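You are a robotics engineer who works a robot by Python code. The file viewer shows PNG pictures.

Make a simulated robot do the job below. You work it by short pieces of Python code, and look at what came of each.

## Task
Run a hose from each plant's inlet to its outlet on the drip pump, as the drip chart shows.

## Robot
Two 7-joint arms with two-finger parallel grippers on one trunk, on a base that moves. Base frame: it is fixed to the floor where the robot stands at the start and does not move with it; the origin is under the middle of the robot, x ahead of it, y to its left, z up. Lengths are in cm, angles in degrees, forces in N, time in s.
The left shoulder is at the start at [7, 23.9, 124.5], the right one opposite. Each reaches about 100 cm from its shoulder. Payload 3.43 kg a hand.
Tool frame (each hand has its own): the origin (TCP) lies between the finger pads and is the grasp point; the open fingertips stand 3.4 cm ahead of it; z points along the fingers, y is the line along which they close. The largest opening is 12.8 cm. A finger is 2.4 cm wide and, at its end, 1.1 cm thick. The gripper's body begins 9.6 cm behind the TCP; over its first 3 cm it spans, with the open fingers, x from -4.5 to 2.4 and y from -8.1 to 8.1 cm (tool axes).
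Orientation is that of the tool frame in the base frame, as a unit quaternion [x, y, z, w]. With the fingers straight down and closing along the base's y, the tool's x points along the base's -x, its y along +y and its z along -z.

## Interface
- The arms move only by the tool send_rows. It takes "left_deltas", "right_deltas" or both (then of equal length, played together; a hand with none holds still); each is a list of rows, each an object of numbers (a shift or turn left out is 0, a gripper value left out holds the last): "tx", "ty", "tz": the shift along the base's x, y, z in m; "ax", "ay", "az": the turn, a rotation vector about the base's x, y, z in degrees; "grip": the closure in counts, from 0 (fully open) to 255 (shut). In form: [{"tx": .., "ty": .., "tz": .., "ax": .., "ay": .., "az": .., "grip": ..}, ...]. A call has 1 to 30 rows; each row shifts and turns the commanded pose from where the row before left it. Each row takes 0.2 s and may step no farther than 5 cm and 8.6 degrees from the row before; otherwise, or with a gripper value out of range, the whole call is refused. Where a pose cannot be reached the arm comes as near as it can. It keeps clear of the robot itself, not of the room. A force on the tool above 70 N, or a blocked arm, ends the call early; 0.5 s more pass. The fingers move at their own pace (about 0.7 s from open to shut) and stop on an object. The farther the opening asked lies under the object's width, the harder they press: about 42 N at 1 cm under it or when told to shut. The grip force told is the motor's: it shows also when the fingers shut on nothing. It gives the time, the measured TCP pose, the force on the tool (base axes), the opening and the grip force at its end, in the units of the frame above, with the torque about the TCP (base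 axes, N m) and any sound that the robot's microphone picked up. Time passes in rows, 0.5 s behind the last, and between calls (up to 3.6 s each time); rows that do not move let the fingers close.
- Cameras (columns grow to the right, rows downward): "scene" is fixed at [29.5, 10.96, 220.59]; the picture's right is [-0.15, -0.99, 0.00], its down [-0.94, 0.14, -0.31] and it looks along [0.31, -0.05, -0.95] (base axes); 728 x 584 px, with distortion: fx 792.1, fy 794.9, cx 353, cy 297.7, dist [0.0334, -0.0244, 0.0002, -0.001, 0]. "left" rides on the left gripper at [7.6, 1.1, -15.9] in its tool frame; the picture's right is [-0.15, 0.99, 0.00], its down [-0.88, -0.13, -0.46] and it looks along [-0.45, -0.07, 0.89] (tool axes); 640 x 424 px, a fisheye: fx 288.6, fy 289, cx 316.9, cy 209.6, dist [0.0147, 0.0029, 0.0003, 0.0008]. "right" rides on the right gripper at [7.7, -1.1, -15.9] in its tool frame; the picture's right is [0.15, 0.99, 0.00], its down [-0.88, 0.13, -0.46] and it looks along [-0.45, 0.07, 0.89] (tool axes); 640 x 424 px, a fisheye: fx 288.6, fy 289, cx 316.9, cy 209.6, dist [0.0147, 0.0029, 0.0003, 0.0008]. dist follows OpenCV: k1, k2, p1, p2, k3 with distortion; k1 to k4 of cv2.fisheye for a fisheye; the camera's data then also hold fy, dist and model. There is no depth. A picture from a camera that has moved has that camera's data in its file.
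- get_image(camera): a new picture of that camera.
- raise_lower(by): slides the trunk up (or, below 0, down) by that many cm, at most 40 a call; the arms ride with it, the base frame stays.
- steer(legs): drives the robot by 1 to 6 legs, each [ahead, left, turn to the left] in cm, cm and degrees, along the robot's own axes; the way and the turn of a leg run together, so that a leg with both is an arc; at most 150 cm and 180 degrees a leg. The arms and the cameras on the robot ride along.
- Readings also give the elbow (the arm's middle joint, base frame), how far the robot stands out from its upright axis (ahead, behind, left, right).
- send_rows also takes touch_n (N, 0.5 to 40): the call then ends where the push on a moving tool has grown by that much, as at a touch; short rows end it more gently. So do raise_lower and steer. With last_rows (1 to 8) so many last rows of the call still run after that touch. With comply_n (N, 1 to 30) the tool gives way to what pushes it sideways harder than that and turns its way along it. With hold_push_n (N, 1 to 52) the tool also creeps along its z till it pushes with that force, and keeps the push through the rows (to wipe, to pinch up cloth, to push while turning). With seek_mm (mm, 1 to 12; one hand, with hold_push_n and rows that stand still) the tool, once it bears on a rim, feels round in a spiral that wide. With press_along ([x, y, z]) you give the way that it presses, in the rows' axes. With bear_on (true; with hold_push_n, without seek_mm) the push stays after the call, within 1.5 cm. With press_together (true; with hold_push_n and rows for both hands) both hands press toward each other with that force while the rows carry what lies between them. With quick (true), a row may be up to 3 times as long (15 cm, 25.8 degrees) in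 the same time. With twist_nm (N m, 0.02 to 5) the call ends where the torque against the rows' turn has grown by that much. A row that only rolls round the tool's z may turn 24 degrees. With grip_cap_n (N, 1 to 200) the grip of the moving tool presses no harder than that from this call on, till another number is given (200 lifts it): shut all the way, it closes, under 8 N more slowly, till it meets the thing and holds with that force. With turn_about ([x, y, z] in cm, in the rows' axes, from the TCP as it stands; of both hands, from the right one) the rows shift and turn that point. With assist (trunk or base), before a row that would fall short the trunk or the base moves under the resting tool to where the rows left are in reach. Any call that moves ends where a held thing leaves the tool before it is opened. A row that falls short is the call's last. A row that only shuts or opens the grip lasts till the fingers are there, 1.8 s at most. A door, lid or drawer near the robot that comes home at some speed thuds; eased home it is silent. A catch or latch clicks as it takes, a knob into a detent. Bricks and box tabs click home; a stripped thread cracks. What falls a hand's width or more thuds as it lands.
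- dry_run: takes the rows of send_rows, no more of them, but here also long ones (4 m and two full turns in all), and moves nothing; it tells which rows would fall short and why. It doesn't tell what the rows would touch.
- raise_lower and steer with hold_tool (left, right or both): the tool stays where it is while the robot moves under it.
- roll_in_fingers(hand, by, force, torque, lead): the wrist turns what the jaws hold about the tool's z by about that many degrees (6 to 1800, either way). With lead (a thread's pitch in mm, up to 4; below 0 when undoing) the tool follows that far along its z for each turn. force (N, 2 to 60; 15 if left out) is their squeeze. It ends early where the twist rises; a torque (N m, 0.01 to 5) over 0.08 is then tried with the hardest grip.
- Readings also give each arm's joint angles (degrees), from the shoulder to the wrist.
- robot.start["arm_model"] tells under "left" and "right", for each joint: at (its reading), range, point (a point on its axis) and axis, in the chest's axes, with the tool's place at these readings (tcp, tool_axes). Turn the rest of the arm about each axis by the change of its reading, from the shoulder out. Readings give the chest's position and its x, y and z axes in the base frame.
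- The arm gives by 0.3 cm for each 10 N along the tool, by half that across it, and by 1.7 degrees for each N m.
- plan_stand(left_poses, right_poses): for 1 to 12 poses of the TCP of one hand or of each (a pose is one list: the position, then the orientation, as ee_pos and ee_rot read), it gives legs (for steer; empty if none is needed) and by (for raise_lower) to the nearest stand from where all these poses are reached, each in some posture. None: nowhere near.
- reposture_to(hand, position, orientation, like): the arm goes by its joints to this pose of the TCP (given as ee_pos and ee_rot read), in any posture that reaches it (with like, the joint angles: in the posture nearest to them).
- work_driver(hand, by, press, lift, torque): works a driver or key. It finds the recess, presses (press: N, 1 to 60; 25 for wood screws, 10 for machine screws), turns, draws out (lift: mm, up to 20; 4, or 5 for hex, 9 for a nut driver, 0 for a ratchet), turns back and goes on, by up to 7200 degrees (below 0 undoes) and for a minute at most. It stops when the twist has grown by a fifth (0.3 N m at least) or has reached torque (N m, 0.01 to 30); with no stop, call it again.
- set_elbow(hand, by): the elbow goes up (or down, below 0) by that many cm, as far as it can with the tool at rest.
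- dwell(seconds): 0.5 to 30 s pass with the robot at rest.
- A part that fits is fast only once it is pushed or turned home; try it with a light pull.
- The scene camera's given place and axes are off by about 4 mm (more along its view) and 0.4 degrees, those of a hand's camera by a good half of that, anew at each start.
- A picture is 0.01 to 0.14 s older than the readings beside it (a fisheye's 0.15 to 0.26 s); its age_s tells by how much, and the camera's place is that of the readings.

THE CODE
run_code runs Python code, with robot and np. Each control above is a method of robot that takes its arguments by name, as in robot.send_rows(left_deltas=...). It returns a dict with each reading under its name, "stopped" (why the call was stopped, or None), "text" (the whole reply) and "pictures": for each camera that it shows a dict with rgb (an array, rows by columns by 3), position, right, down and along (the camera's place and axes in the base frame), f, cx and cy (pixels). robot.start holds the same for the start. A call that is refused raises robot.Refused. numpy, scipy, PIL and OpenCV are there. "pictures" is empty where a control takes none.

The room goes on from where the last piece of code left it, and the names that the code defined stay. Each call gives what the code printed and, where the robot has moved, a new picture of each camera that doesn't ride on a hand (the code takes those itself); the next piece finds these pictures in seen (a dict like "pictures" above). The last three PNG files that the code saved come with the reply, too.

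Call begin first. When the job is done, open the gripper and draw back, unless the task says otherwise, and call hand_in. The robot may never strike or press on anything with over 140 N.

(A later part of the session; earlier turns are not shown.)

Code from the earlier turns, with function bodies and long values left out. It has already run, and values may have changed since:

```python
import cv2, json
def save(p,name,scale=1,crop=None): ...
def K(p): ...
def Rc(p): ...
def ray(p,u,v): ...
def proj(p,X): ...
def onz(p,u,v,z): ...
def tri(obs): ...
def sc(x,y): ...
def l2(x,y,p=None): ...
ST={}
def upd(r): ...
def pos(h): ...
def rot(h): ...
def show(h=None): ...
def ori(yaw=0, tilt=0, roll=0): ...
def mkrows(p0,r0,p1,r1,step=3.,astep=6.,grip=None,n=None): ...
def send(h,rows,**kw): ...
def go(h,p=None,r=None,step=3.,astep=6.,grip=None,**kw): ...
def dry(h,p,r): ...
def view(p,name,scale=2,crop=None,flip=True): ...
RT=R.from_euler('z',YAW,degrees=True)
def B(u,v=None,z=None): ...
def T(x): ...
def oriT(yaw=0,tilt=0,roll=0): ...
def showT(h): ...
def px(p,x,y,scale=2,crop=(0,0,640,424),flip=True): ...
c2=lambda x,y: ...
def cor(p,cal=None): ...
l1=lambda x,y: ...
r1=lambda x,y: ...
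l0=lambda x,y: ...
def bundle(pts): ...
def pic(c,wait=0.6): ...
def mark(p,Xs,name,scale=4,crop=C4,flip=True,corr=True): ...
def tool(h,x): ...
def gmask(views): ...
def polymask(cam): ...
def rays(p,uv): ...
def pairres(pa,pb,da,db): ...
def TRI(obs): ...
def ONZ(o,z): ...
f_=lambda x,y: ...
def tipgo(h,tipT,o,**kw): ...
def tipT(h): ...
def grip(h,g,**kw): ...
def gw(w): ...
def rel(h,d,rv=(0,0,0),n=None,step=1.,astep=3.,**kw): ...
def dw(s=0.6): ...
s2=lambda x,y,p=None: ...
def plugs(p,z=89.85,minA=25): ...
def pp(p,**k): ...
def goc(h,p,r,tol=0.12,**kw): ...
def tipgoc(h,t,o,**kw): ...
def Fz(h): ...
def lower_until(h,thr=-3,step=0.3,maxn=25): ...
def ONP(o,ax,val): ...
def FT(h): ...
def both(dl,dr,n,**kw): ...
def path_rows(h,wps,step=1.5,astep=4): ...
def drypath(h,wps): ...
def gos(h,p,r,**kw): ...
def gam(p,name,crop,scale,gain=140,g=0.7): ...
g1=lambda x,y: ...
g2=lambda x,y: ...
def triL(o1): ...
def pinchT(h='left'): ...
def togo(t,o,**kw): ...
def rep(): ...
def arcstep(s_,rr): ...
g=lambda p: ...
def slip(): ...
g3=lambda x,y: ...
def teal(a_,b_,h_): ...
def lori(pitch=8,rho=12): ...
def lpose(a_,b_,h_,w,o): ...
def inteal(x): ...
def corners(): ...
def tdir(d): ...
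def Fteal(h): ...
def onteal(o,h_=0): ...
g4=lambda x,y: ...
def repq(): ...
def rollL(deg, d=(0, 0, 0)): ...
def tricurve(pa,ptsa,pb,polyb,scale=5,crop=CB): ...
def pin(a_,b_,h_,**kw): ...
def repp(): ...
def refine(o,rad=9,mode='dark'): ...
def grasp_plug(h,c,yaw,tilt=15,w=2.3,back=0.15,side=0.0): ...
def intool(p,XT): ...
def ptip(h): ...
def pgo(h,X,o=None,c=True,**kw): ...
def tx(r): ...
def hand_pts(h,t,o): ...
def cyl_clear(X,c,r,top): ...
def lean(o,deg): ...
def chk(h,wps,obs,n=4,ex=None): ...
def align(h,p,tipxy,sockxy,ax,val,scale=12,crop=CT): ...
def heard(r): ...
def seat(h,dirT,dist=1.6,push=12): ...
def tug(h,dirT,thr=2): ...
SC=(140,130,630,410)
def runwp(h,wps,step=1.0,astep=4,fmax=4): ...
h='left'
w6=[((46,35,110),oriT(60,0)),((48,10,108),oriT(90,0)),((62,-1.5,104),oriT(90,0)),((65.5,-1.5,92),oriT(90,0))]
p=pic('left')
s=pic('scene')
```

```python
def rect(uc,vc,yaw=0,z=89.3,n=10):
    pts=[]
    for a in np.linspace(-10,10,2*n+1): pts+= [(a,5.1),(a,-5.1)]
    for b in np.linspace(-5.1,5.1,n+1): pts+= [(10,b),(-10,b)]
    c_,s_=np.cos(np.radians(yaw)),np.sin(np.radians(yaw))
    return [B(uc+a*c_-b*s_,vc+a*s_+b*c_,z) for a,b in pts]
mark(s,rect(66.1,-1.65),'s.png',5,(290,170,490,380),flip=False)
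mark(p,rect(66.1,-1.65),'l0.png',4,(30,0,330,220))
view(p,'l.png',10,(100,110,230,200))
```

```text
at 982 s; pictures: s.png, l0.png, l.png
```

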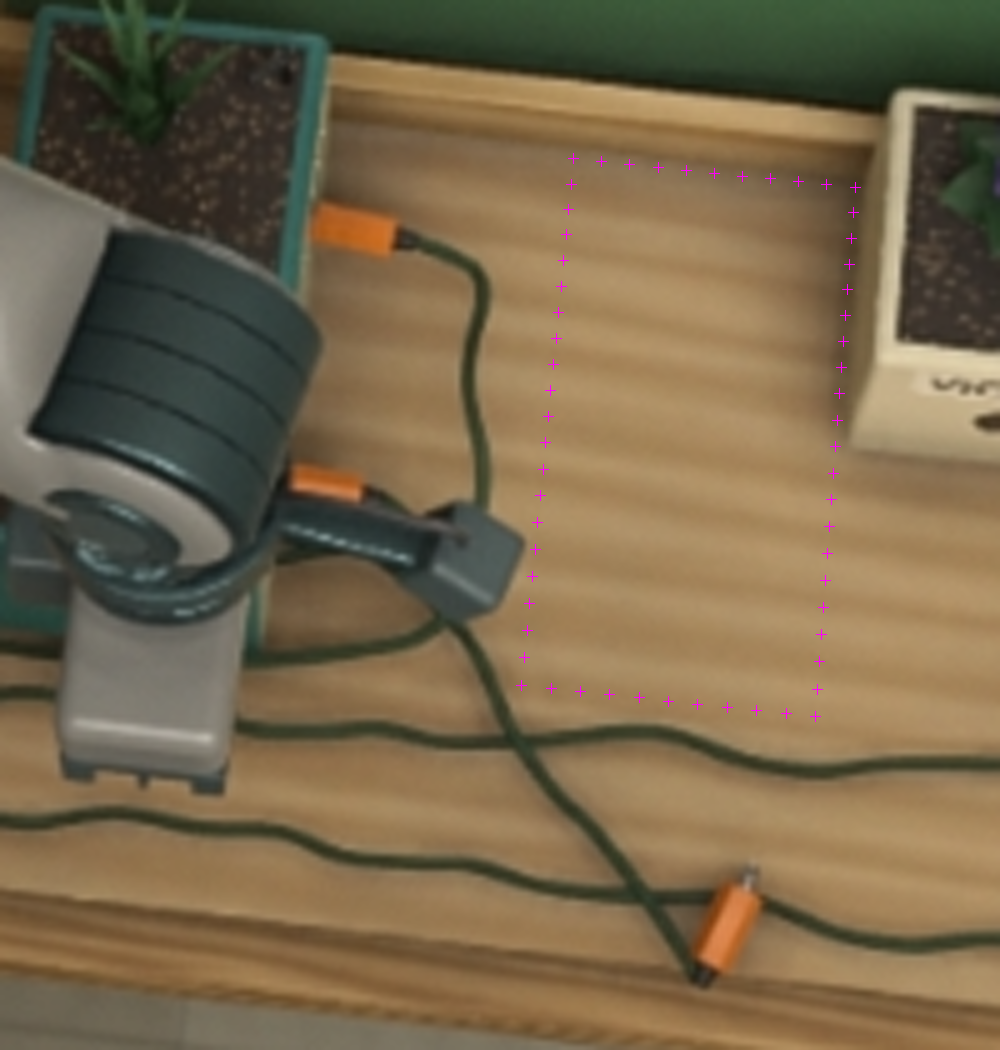

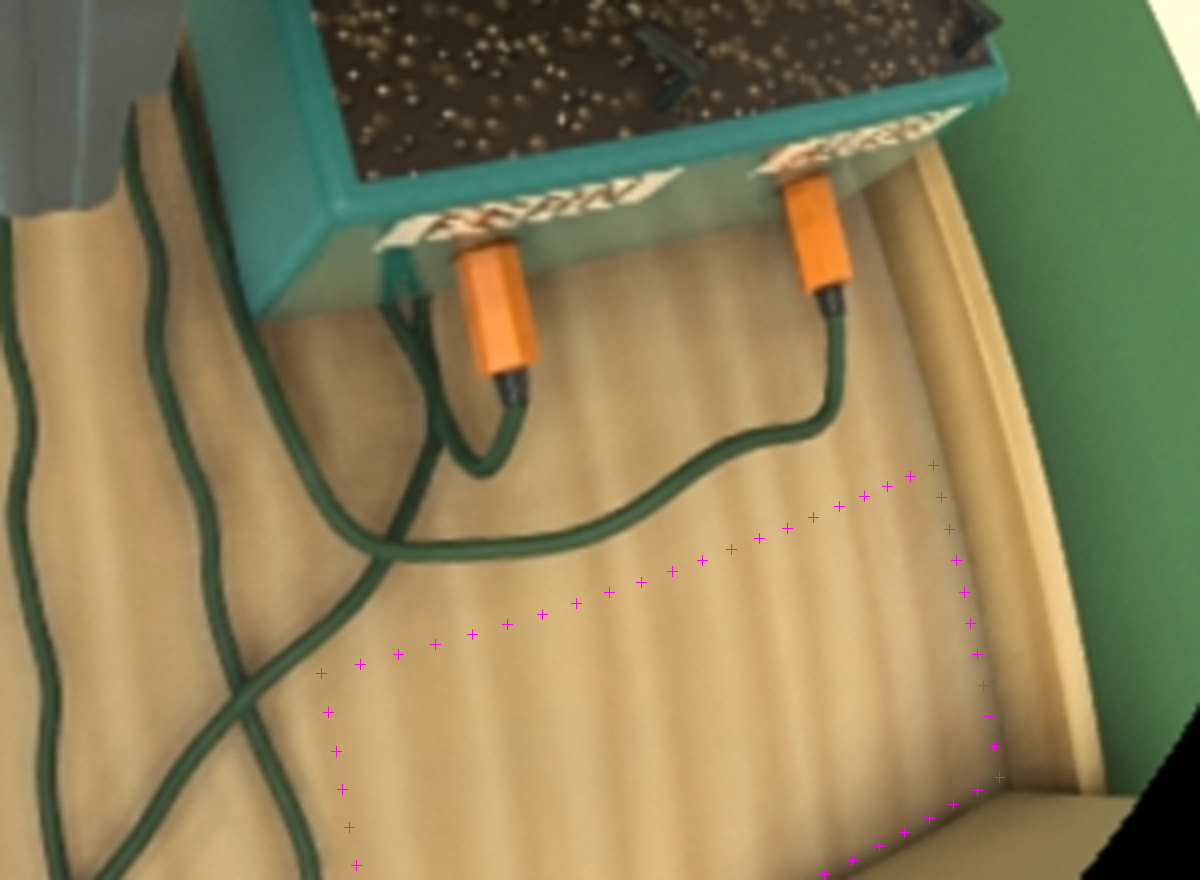

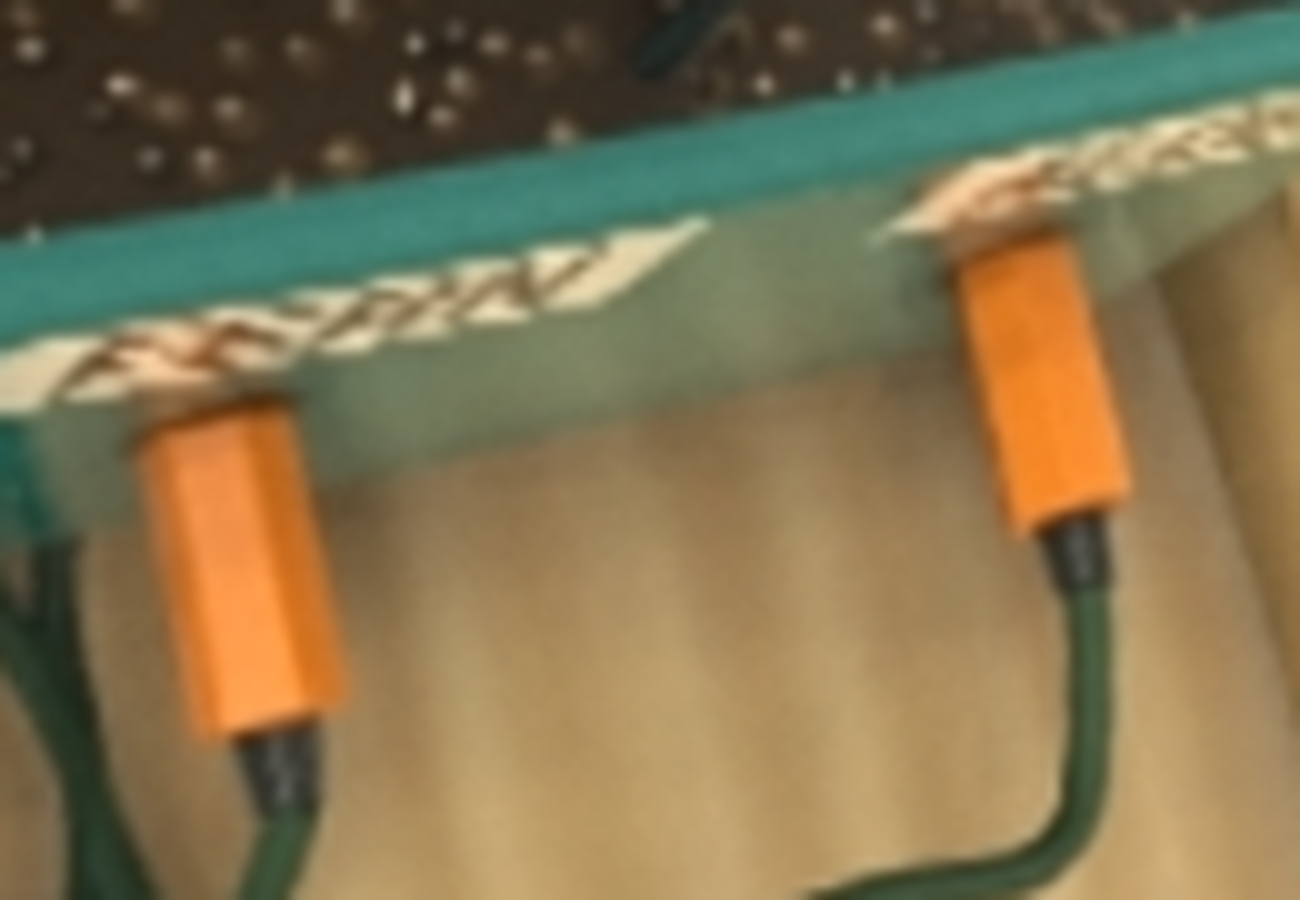

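```python
S0=dict(robot.start['pictures']['scene']); S0['cam']='scene'
CS=(270,150,490,330)
save(S0,'s0.png',6,CS)
mark(S0,rect(63.95,2.16,3.5,98.7)+rect(66.7,13.2,0,97.7),'s1.png',6,CS,flip=False)
```

```text
at 982 s; pictures: s0.png, s1.png
```

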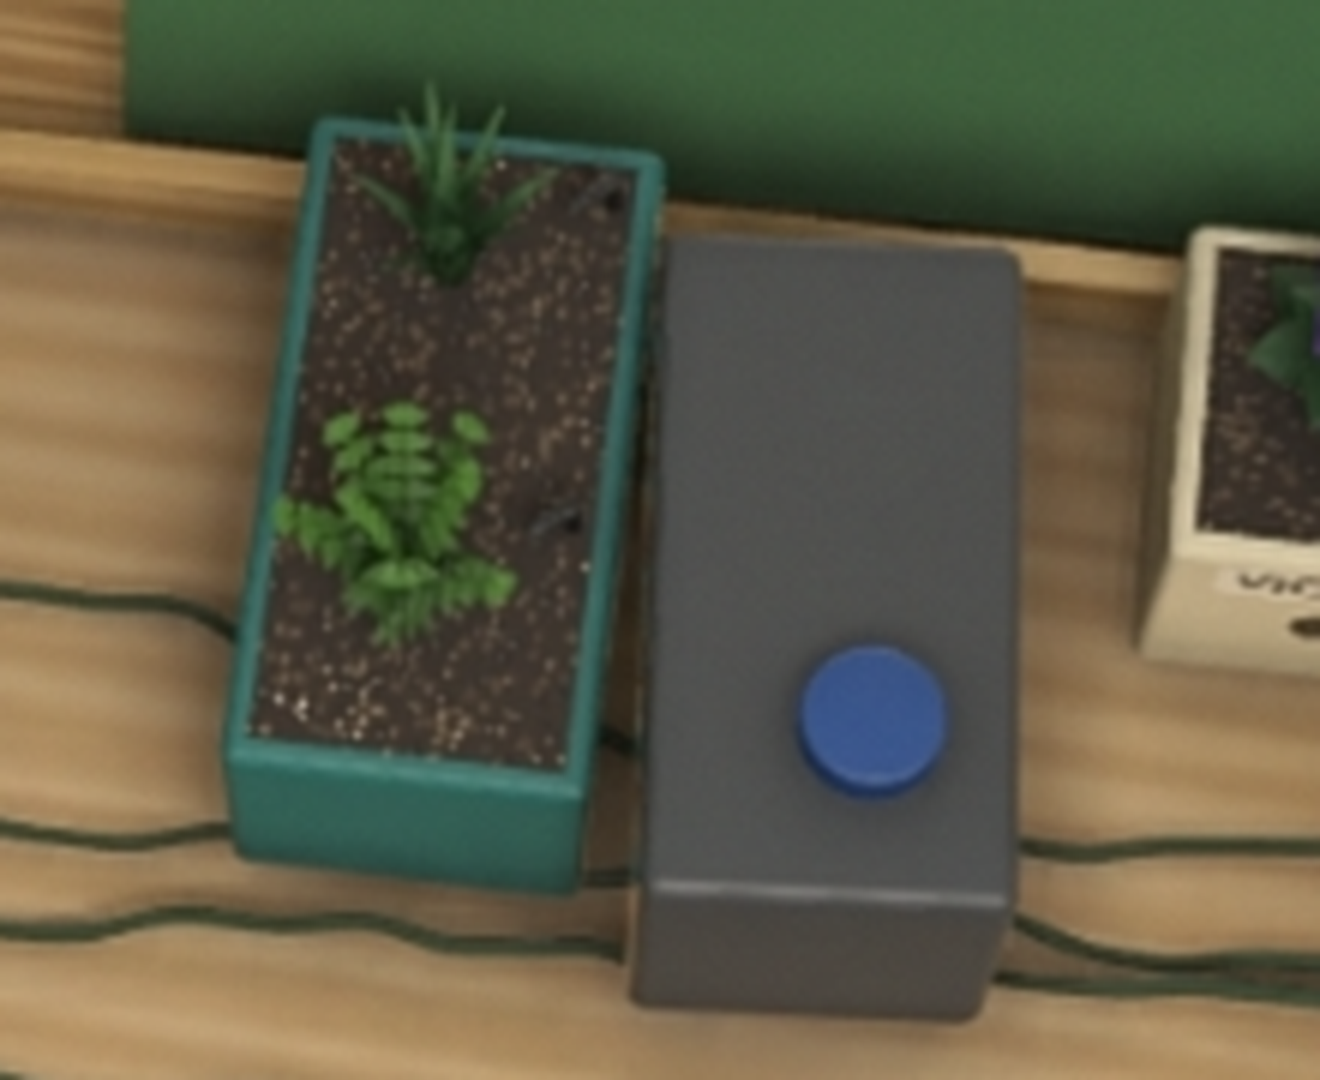

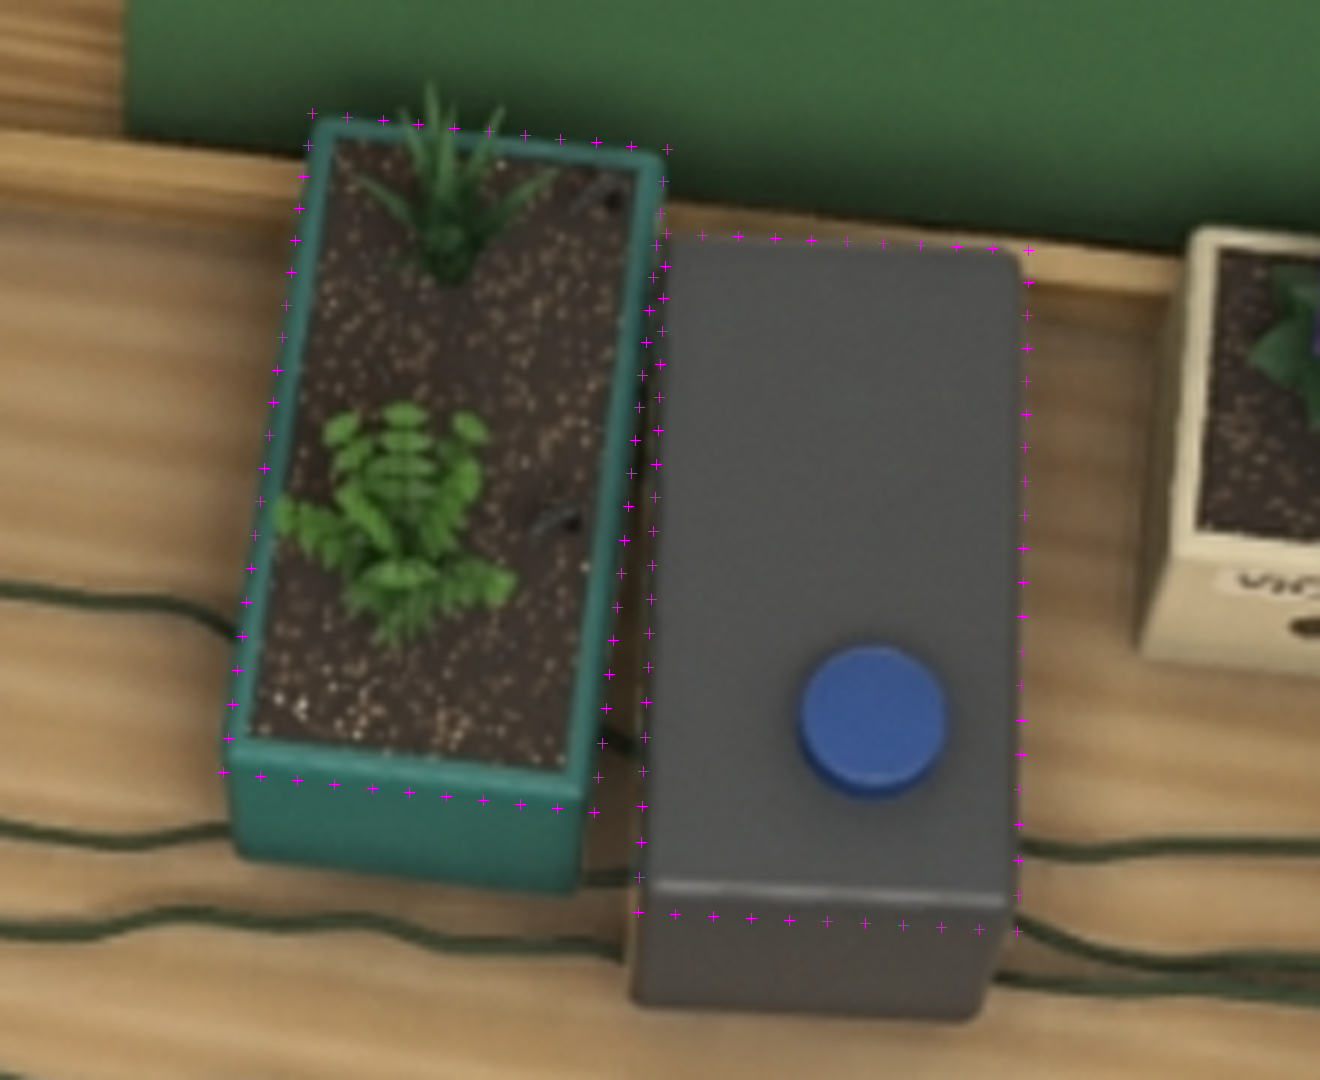

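```python
o=oriT(92,0)
w7=[((50,22,106),oriT(90,0)),((55,35,108),o),((69.94,34.55,104),o)]
w8=[((69.94,34.55,93.3),o),((69.5,34.55,97),o),((49,32,97),oriT(90,0)),((49,-3,97),oriT(90,0)),((50,-1.2,97),oriT(0,0)),((64,-1.3,95),oriT(0,0)),((64,-1.65,93.3),oriT(0,0))]
print(drypath(h,w7+w8))
send(h,path_rows(h,w7[:2],2,6)); grip(h,gw(12)); send(h,path_rows(h,w7[2:],2,6)); dw(0.5)
tipgoc(h,(69.94,34.55,100.5),o,step=1); dw(0.5); showT(h)
p=pic('left'); view(p,'l.png',2)
```

```text
every row is in reach
left T [ 69.93  34.49 103.96] z [ 0.  0. -1.] x [ 0.03 -1.   -0.  ] F [-0.5  0.7 -0.1] Tq [0.   0.   0.01] w 11.99 gf 0.0 
   q [94.9, 30.7, -114.3, 90.6, -86.0, 68.1, -29.8] elbT [ 50.02  59.22 139.99]
at 993 s; pictures: scene, l.png
```

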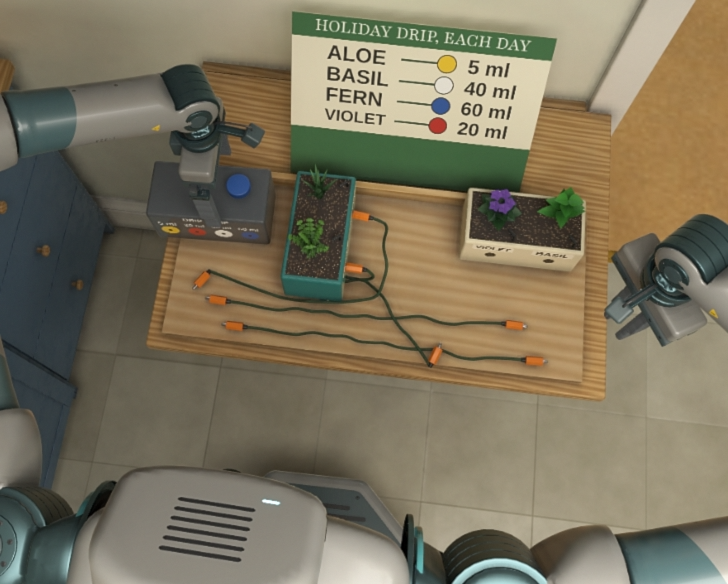

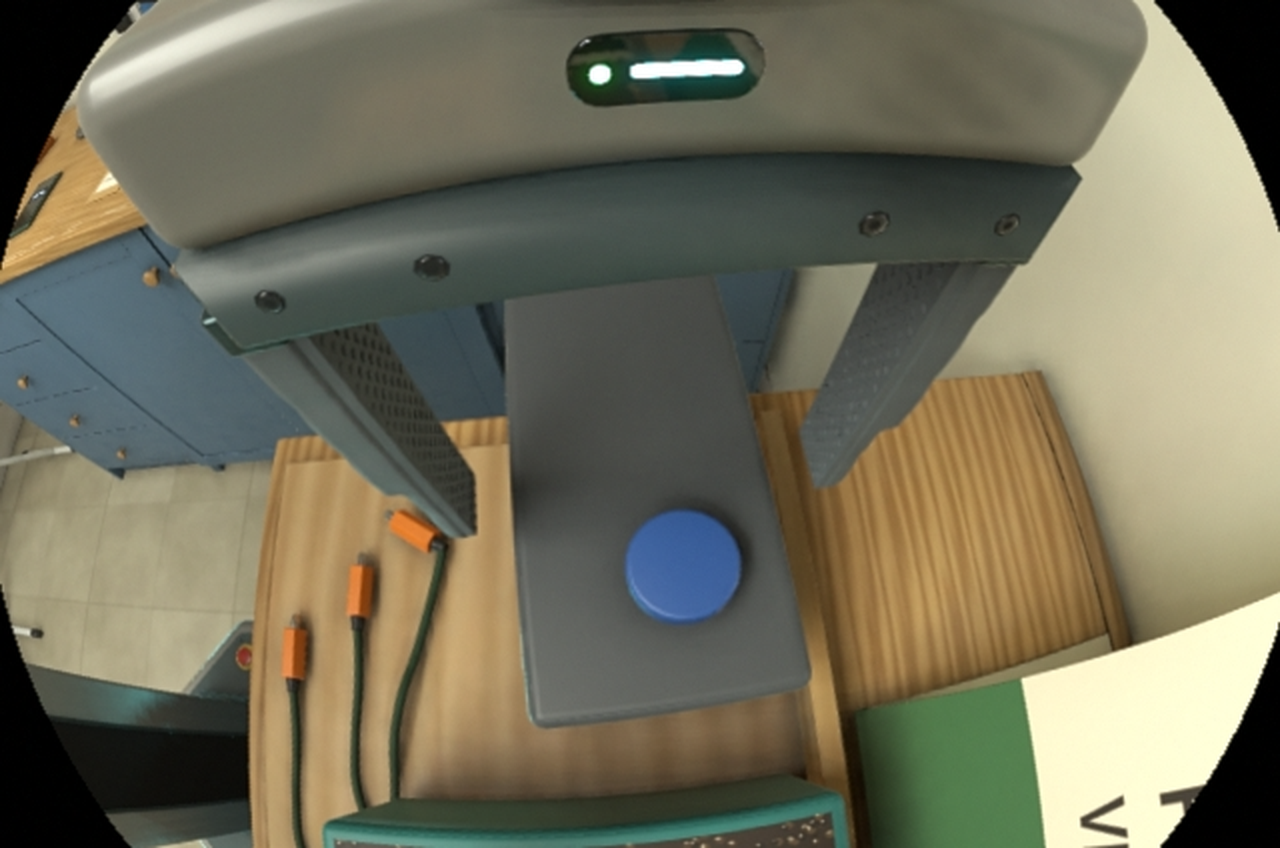

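```python
rel(h,np.array([69.92,34.55,93.2])-tipT(h),step=0.5,touch_n=4); dw(0.5); print(tipT(h),FT(h))
if tipT(h)[2]<93.7:
    grip(h,gw(10.6)); grip(h,gw(7)); dw(0.5); showT(h); PG0=tipT(h).copy()
    pa=pic('left')
    rel(h,(-0.5,0,1.5),step=0.3); dw(0.5); showT(h); pb=pic('left'); dw(5); pc=pic('left'); showT(h)
def capc(p):
    hsv=cv2.cvtColor(p['rgb'],cv2.COLOR_RGB2HSV); m=((hsv[...,0]>105)&(hsv[...,0]<120)&(hsv[...,1]>120)&(hsv[...,2]>90)).astype(np.uint8)
    m[:, :200]=0; m[:,360:]=0; m[230:]=0
    n,lab,st,ce=cv2.connectedComponentsWithStats(m); i=1+np.argmax(st[1:,4]); return ce[i],st[i,4]
print(capc(pa),capc(pb),capc(pc))
view(pc,'l.png',2)
```

```text
[69.95 34.63 93.13] [-0.64 -0.69  0.  ]
left T [69.84 34.56 96.58] z [ 0.  0. -1.] x [ 0.04 -1.   -0.  ] F [-2.78  0.71 -0.9 ] Tq [ 0.78 -0.63  0.48] w 10.23 gf 41.4 
   q [88.1, 29.0, -115.5, 86.2, -90.2, 63.5, -29.9] elbT [ 50.27  58.43 135.33] 
left T [69.45 34.56 98.04] z [-0. -0. -1.] x [ 0.04 -1.    0.  ] F [ -0.08   0.29 -18.3 ] Tq [-0.36  0.01 -0.01] w 10.22 gf 41.9 
   q [89.4, 30.1, -115.0, 88.8, -90.0, 64.4, -28.9] elbT [ 49.98  58.84 136.62] 
left T [69.45 34.56 98.02] z [-0. -0. -1.] x [ 0.04 -1.    0.  ] F [ -0.19  -0.05 -19.  ] Tq [-0.37  0.    0.01] w 10.22 gf 42.2 
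   q [89.4, 30.1, -115.0, 88.8, -90.0, 64.4, -28.9] elbT [ 49.98  58.84 136.62] 
(array([288.47, 178.14]), np.int32(5731)) (array([288.05, 178.59]), np.int32(5626)) (array([288.4 , 178.19]), np.int32(5732))
at 1008 s; pictures: scene, l.png
```

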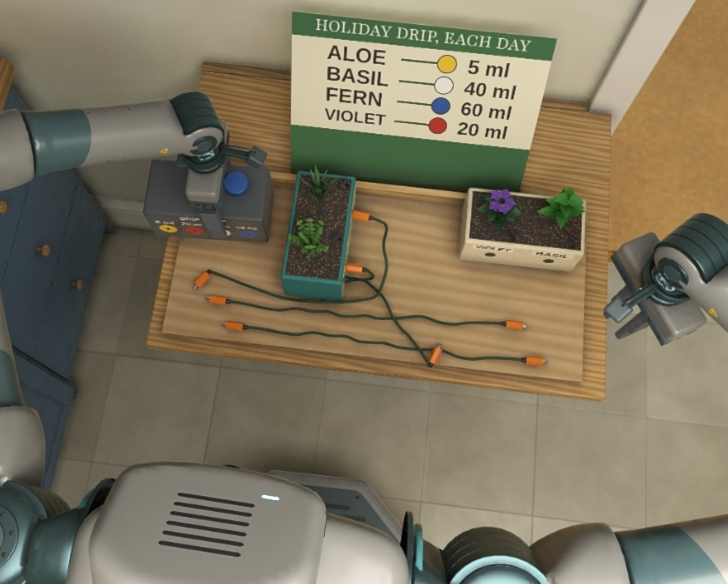

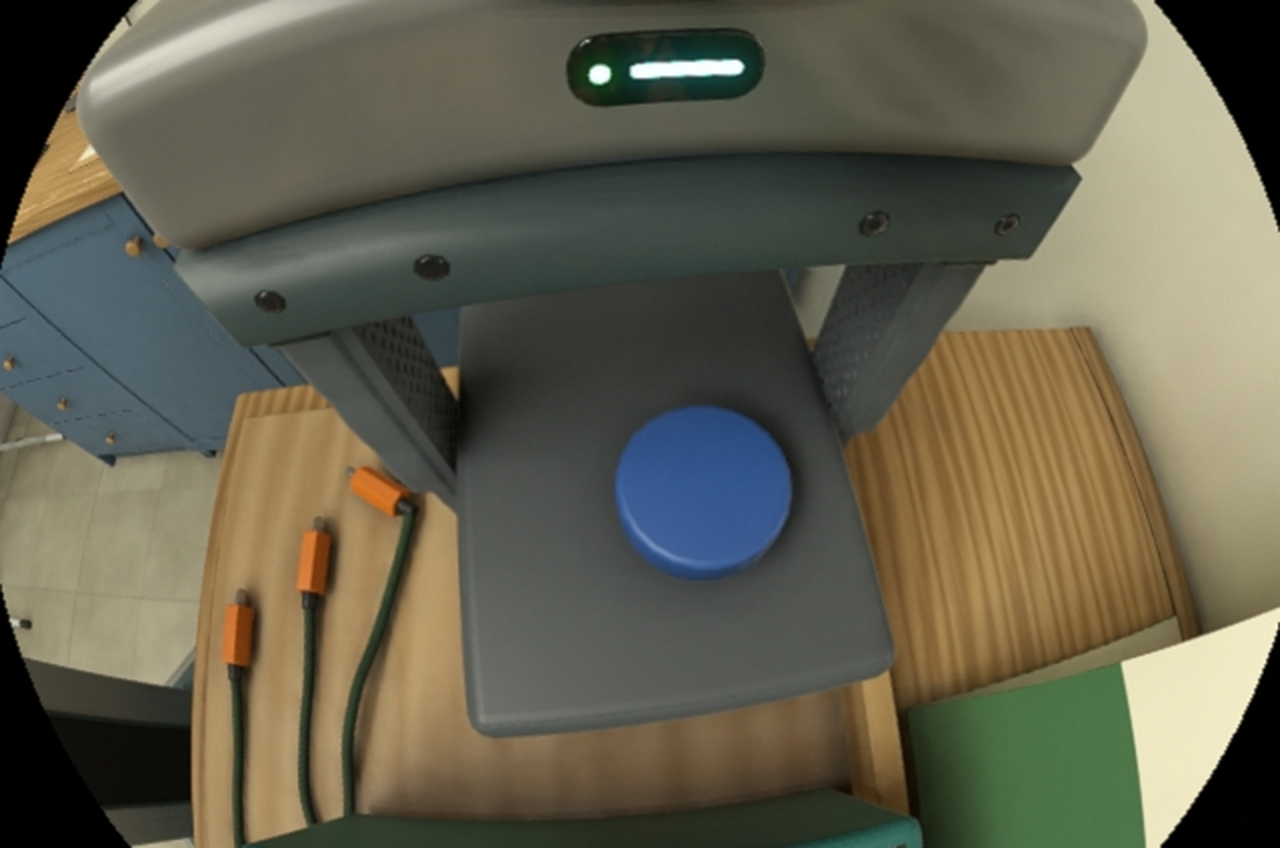

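```python
w8=[((69.3,34.55,96.7),o),((49,33.5,96.7),oriT(90,0)),((49,15,96.7),oriT(90,0)),((49,-3,96.7),oriT(90,0)),((50,-1.2,96.7),oriT(0,0))]
for t,o_ in w8:
    tipgo(h,t,o_,step=1.0,astep=3); dw(0.5); print(tipT(h),FT(h),RT.inv().apply(ST[h+'_ft_torque']),T(ST['left_elbow']))
    if ST['stopped'] or np.linalg.norm(FT(h)[:2])>4 or Fz(h)>-15: break
p=pic('left'); view(p,'l.png',2); print(capc(p))
s=pic('scene'); save(s,'s.png',3,SC)
```

```text
[69.29 34.74 96.57] [ -0.36  -0.2  -20.8 ] [-0.39  0.04  0.01] [ 50.11  59.67 137.48]
go err 0.41 0.4
[49.07 33.27 97.  ] [  0.73  -0.01 -18.7 ] [-0.37 -0.01  0.  ] [ 46.99  64.64 137.07]
[48.96 14.95 96.63] [  0.81  -0.3  -17.1 ] [-0.38 -0.02  0.02] [ 54.1   47.03 134.05]
[48.89 -2.8  96.69] [  0.24  -0.14 -19.6 ] [-0.37  0.02 -0.02] [ 52.74  29.71 132.68]
[49.95 -1.25 96.57] [  0.34  -0.12 -18.4 ] [ 0.02  0.38 -0.02] [ 53.46  31.1  134.89]
(array([287.37, 179.13]), np.int32(5449))
at 1040 s; pictures: scene, l.png, s.png
```

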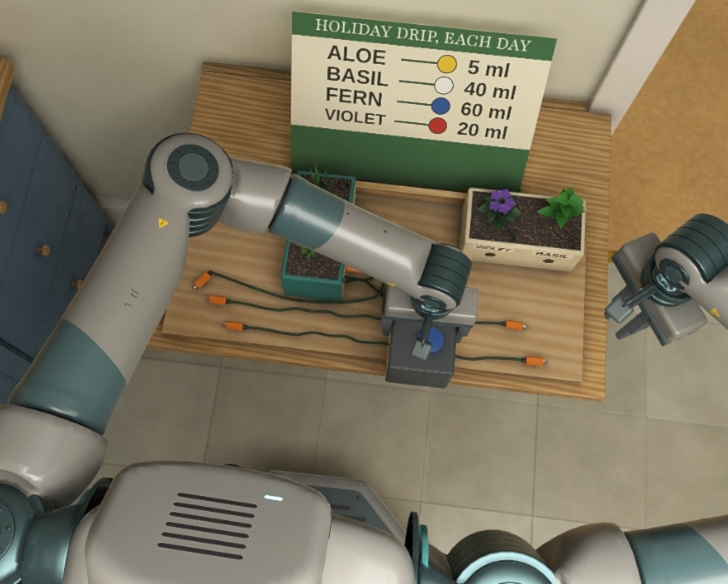

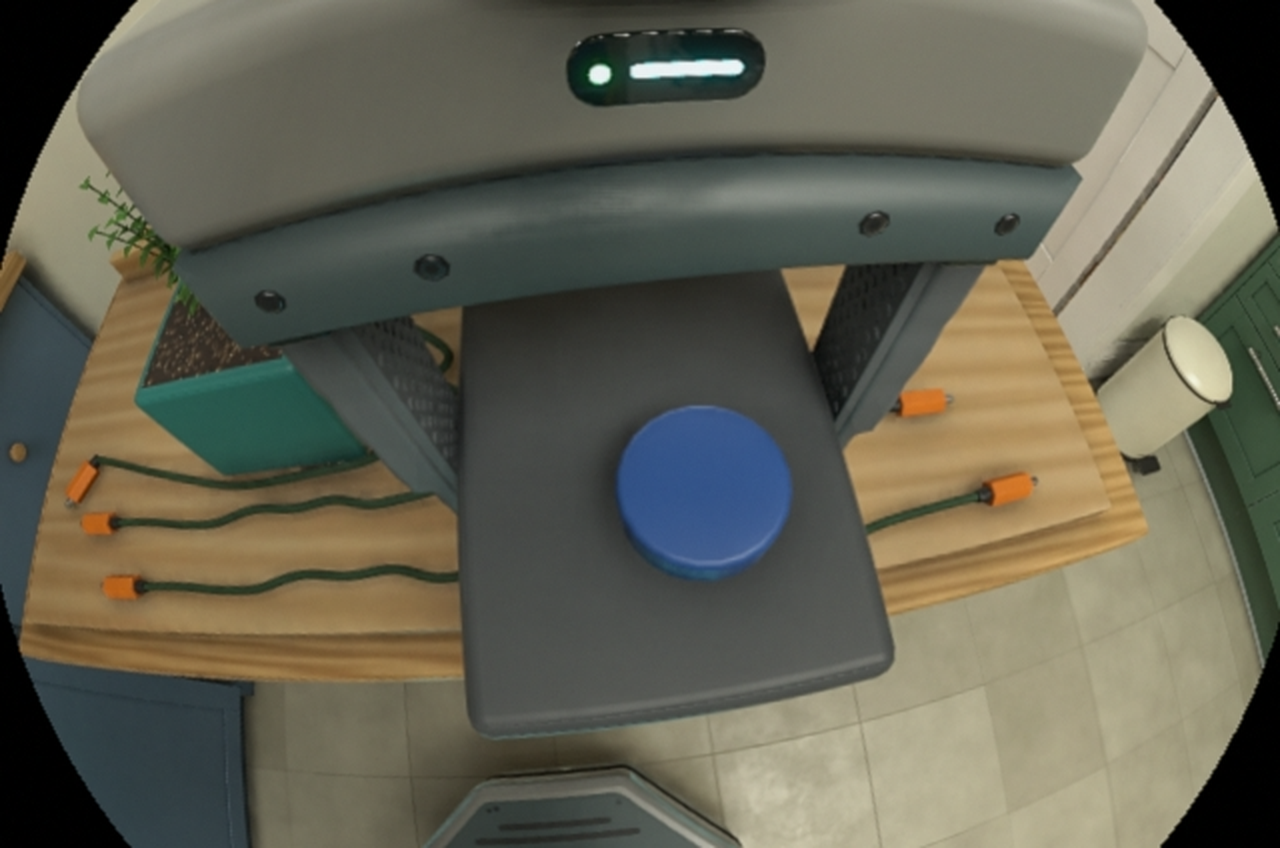

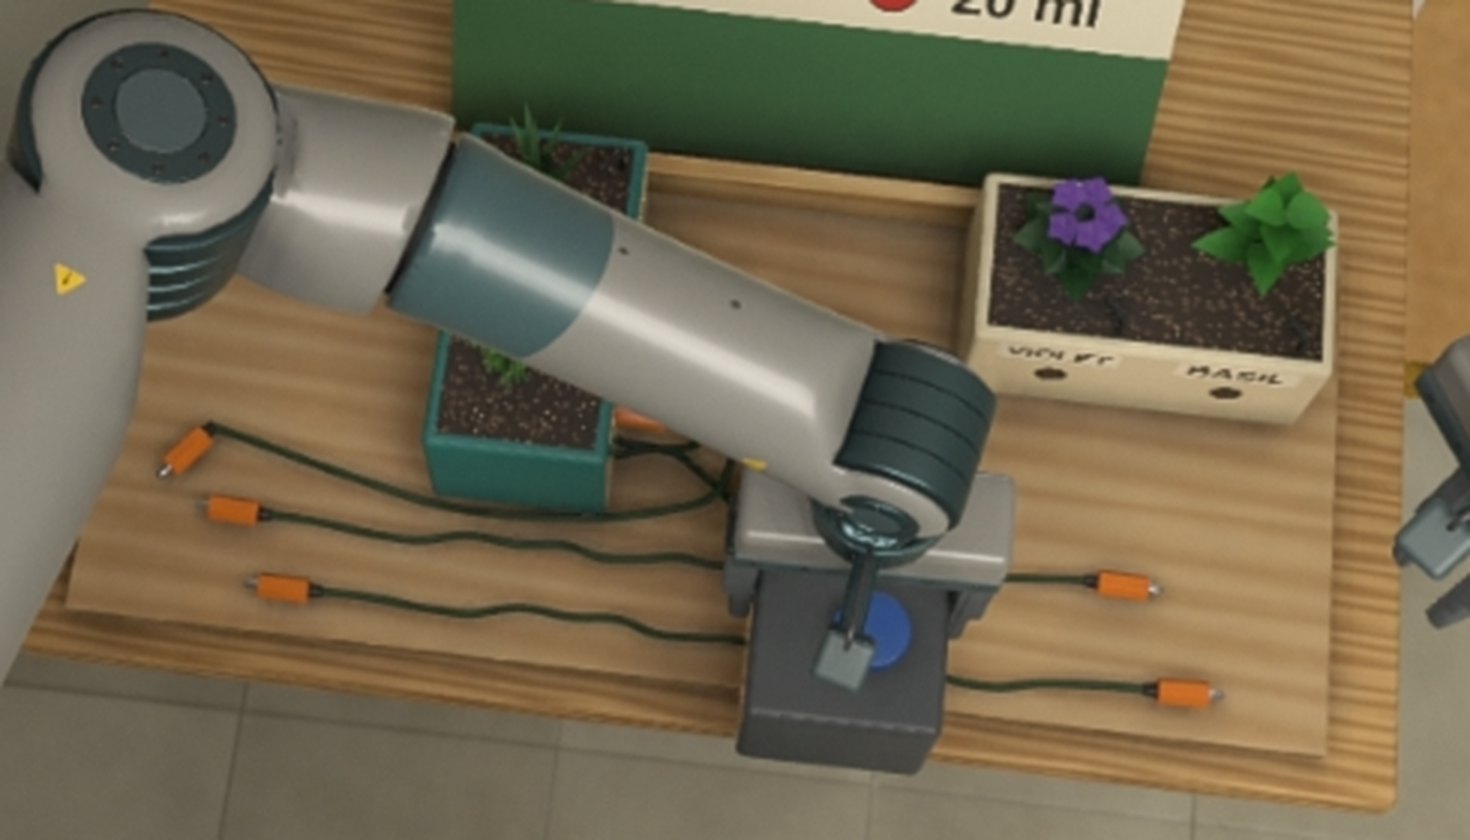

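```python
tipgo(h,(63.9,-1.2,95.3),oriT(0,0),step=0.5,touch_n=4); dw(0.5); print(tipT(h),FT(h))
tipgoc(h,(63.9,-1.6,94.5),oriT(0,0),step=0.3,touch_n=4); dw(0.5); showT(h)
p=pic('left'); view(p,'l.png',2)
s=pic('scene'); save(s,'s.png',3,SC)
```

```text
[64.21 -1.13 95.39] [  0.28   0.49 -19.2 ]
left T [64.03 -1.58 97.89] z [-0. -0. -1.] x [-1.  0.  0.] F [ -0.05   0.19 -18.7 ] Tq [-0.01  0.33  0.02] w 10.22 gf 41.8 
   q [80.7, -10.9, -107.5, 63.7, -91.7, 71.6, -104.0] elbT [ 52.63  29.07 132.44]
at 1052 s; pictures: scene, l.png, s.png
```

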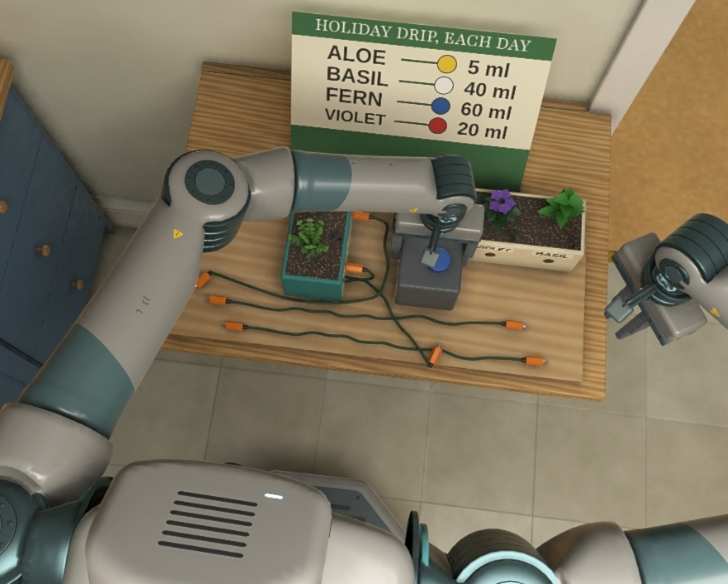

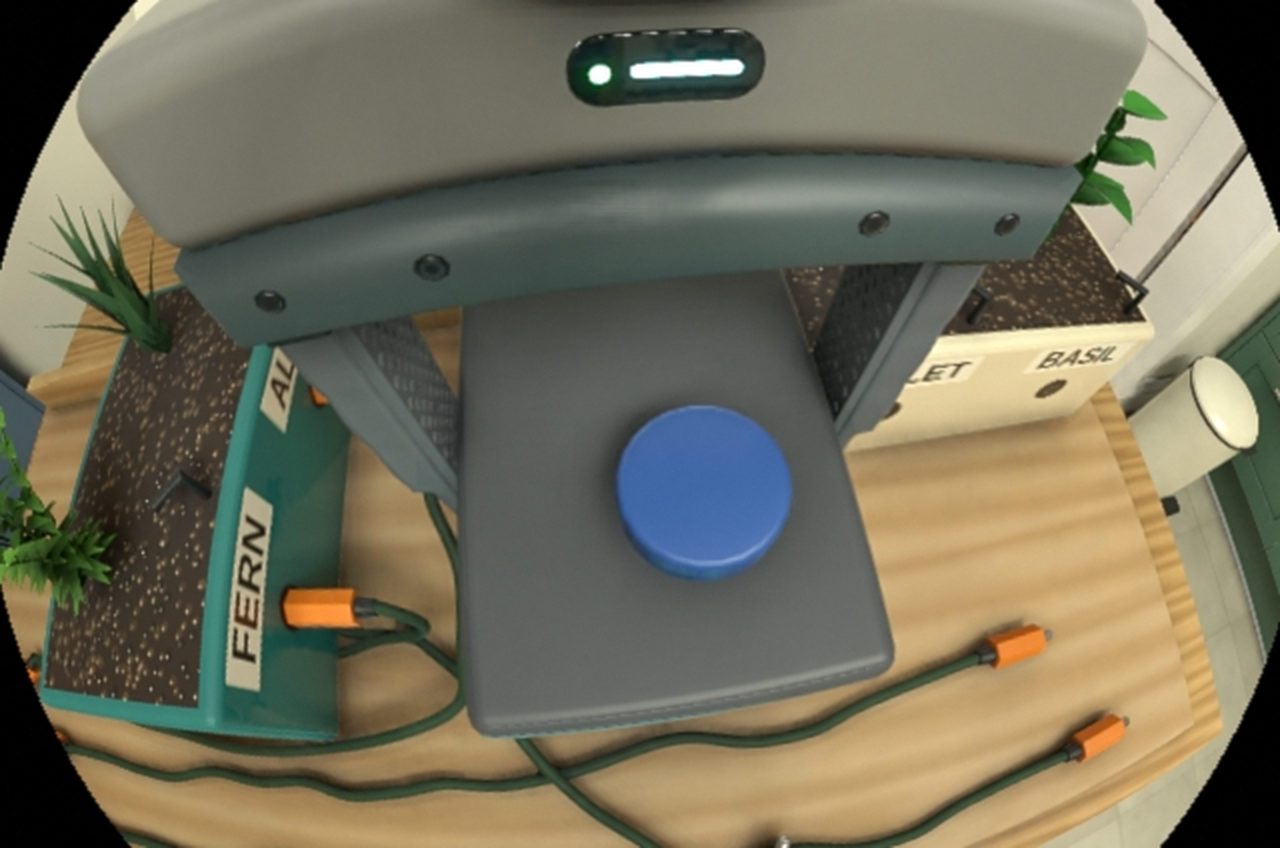

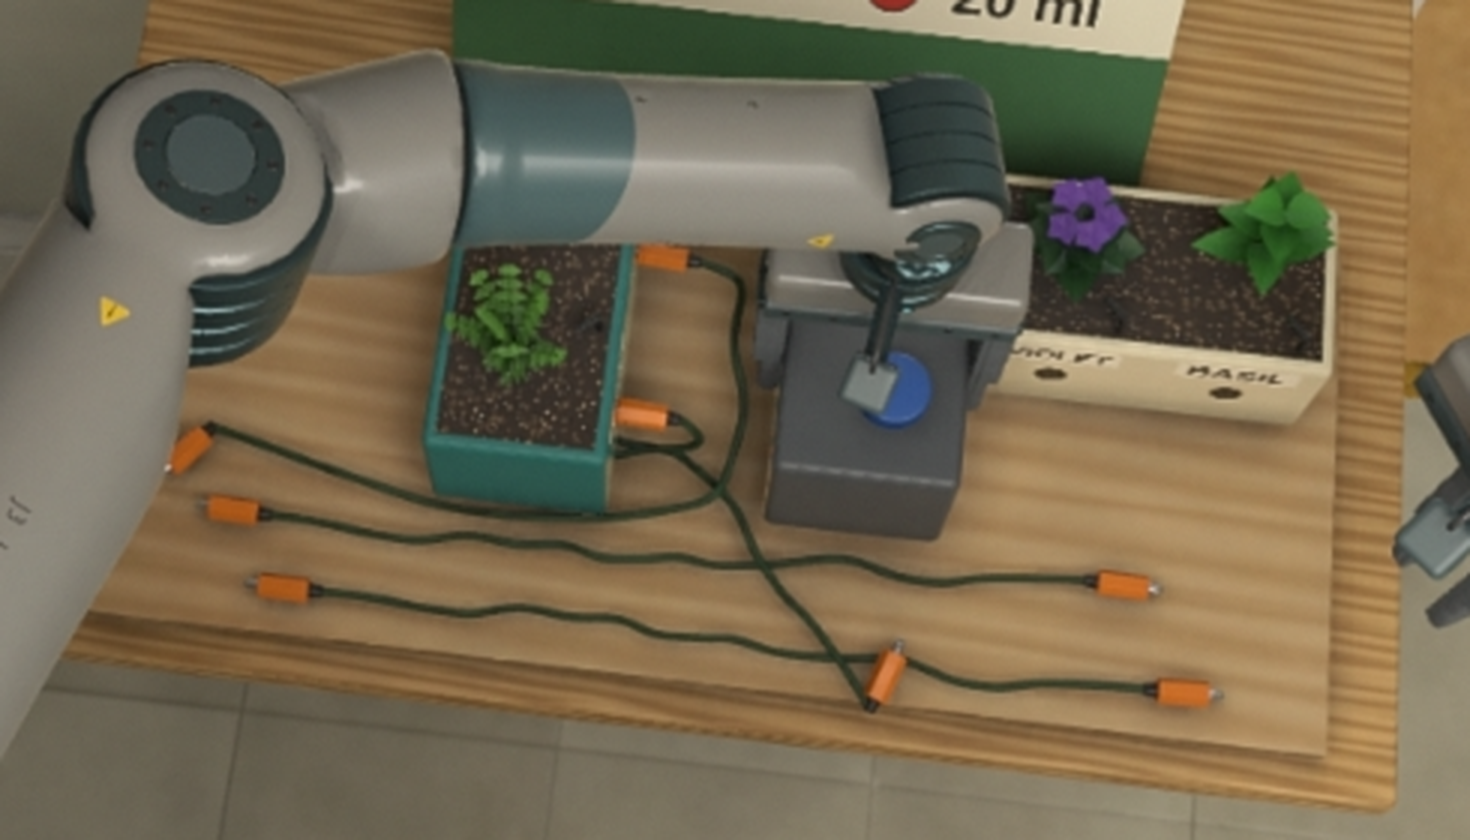

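```python
lower_until(h,-4,0.3); showT(h); PG1=tipT(h).copy()
grip(h,gw(10.6)); grip(h,gw(11.4)); dw(0.5); showT(h)
rel(h,(0,0,7.5),step=0.6,touch_n=4); dw(0.5); print(tipT(h))
rel(h,(-6,0,6),step=1.5); tipgo(h,(46,25,113),oriT(10,0),step=2.5); tipgo(h,(46,52,115),oriT(30,0),step=2.5); dw(0.5); showT(h)
s=pic('scene'); save(s,'s.png',3,SC)
mark(s,rect(65.85,-1.6,0,98.2)+rect(66.2,17.4,0,97.7),'s1.png',6,CS,flip=False)
```

```text
z 94.20 Fz -18.9 [-0.01  0.38 -0.03]
  z 93.78 Fz -19.8 [-0.01  0.37  0.01]
  z 93.65 Fz -18.9 [0.03 0.39 0.01]
  z 93.40 Fz -19.2 [0.02 0.38 0.01]
  z 93.21 Fz -13.3 [-0.06  0.74 -0.19]
  z 93.21 Fz -8.1 [-0.3  -0.34  0.16]
  z 93.09 Fz -0.1 [ 0.51  0.35 -0.18]
left T [63.88 -1.54 96.49] z [ 0.01  0.   -1.  ] x [-1.    0.   -0.01] F [ 1.27 -3.18 -0.1 ] Tq [ 0.51  0.35 -0.18] w 10.24 gf 42.0 
   q [79.5, -11.2, -108.3, 62.8, -92.8, 70.6, -103.9] elbT [ 52.22  29.08 131.61] 
left T [63.93 -1.41 96.58] z [ 0.01  0.   -1.  ] x [-1.    0.   -0.01] F [-0.28 -0.49  0.6 ] Tq [-0.01  0.02 -0.02] w 11.43 gf 0.0 
   q [79.5, -11.2, -108.3, 62.7, -92.7, 70.8, -104.1] elbT [ 52.22  28.74 131.52] 
[ 63.93  -1.43 100.06]
left T [ 46.25  52.13 118.25] z [-0.  0. -1.] x [-0.87 -0.5   0.  ] F [ 0.66 -0.13 -0.3 ] Tq [-0.01 -0.01  0.  ] w 11.43 gf 0.0 
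   q [107.1, 72.4, -103.8, 134.8, -84.6, 88.4, -88.5] elbT [ 27.13  79.93 142.89]
at 1077 s; pictures: scene, s.png, s1.png
```

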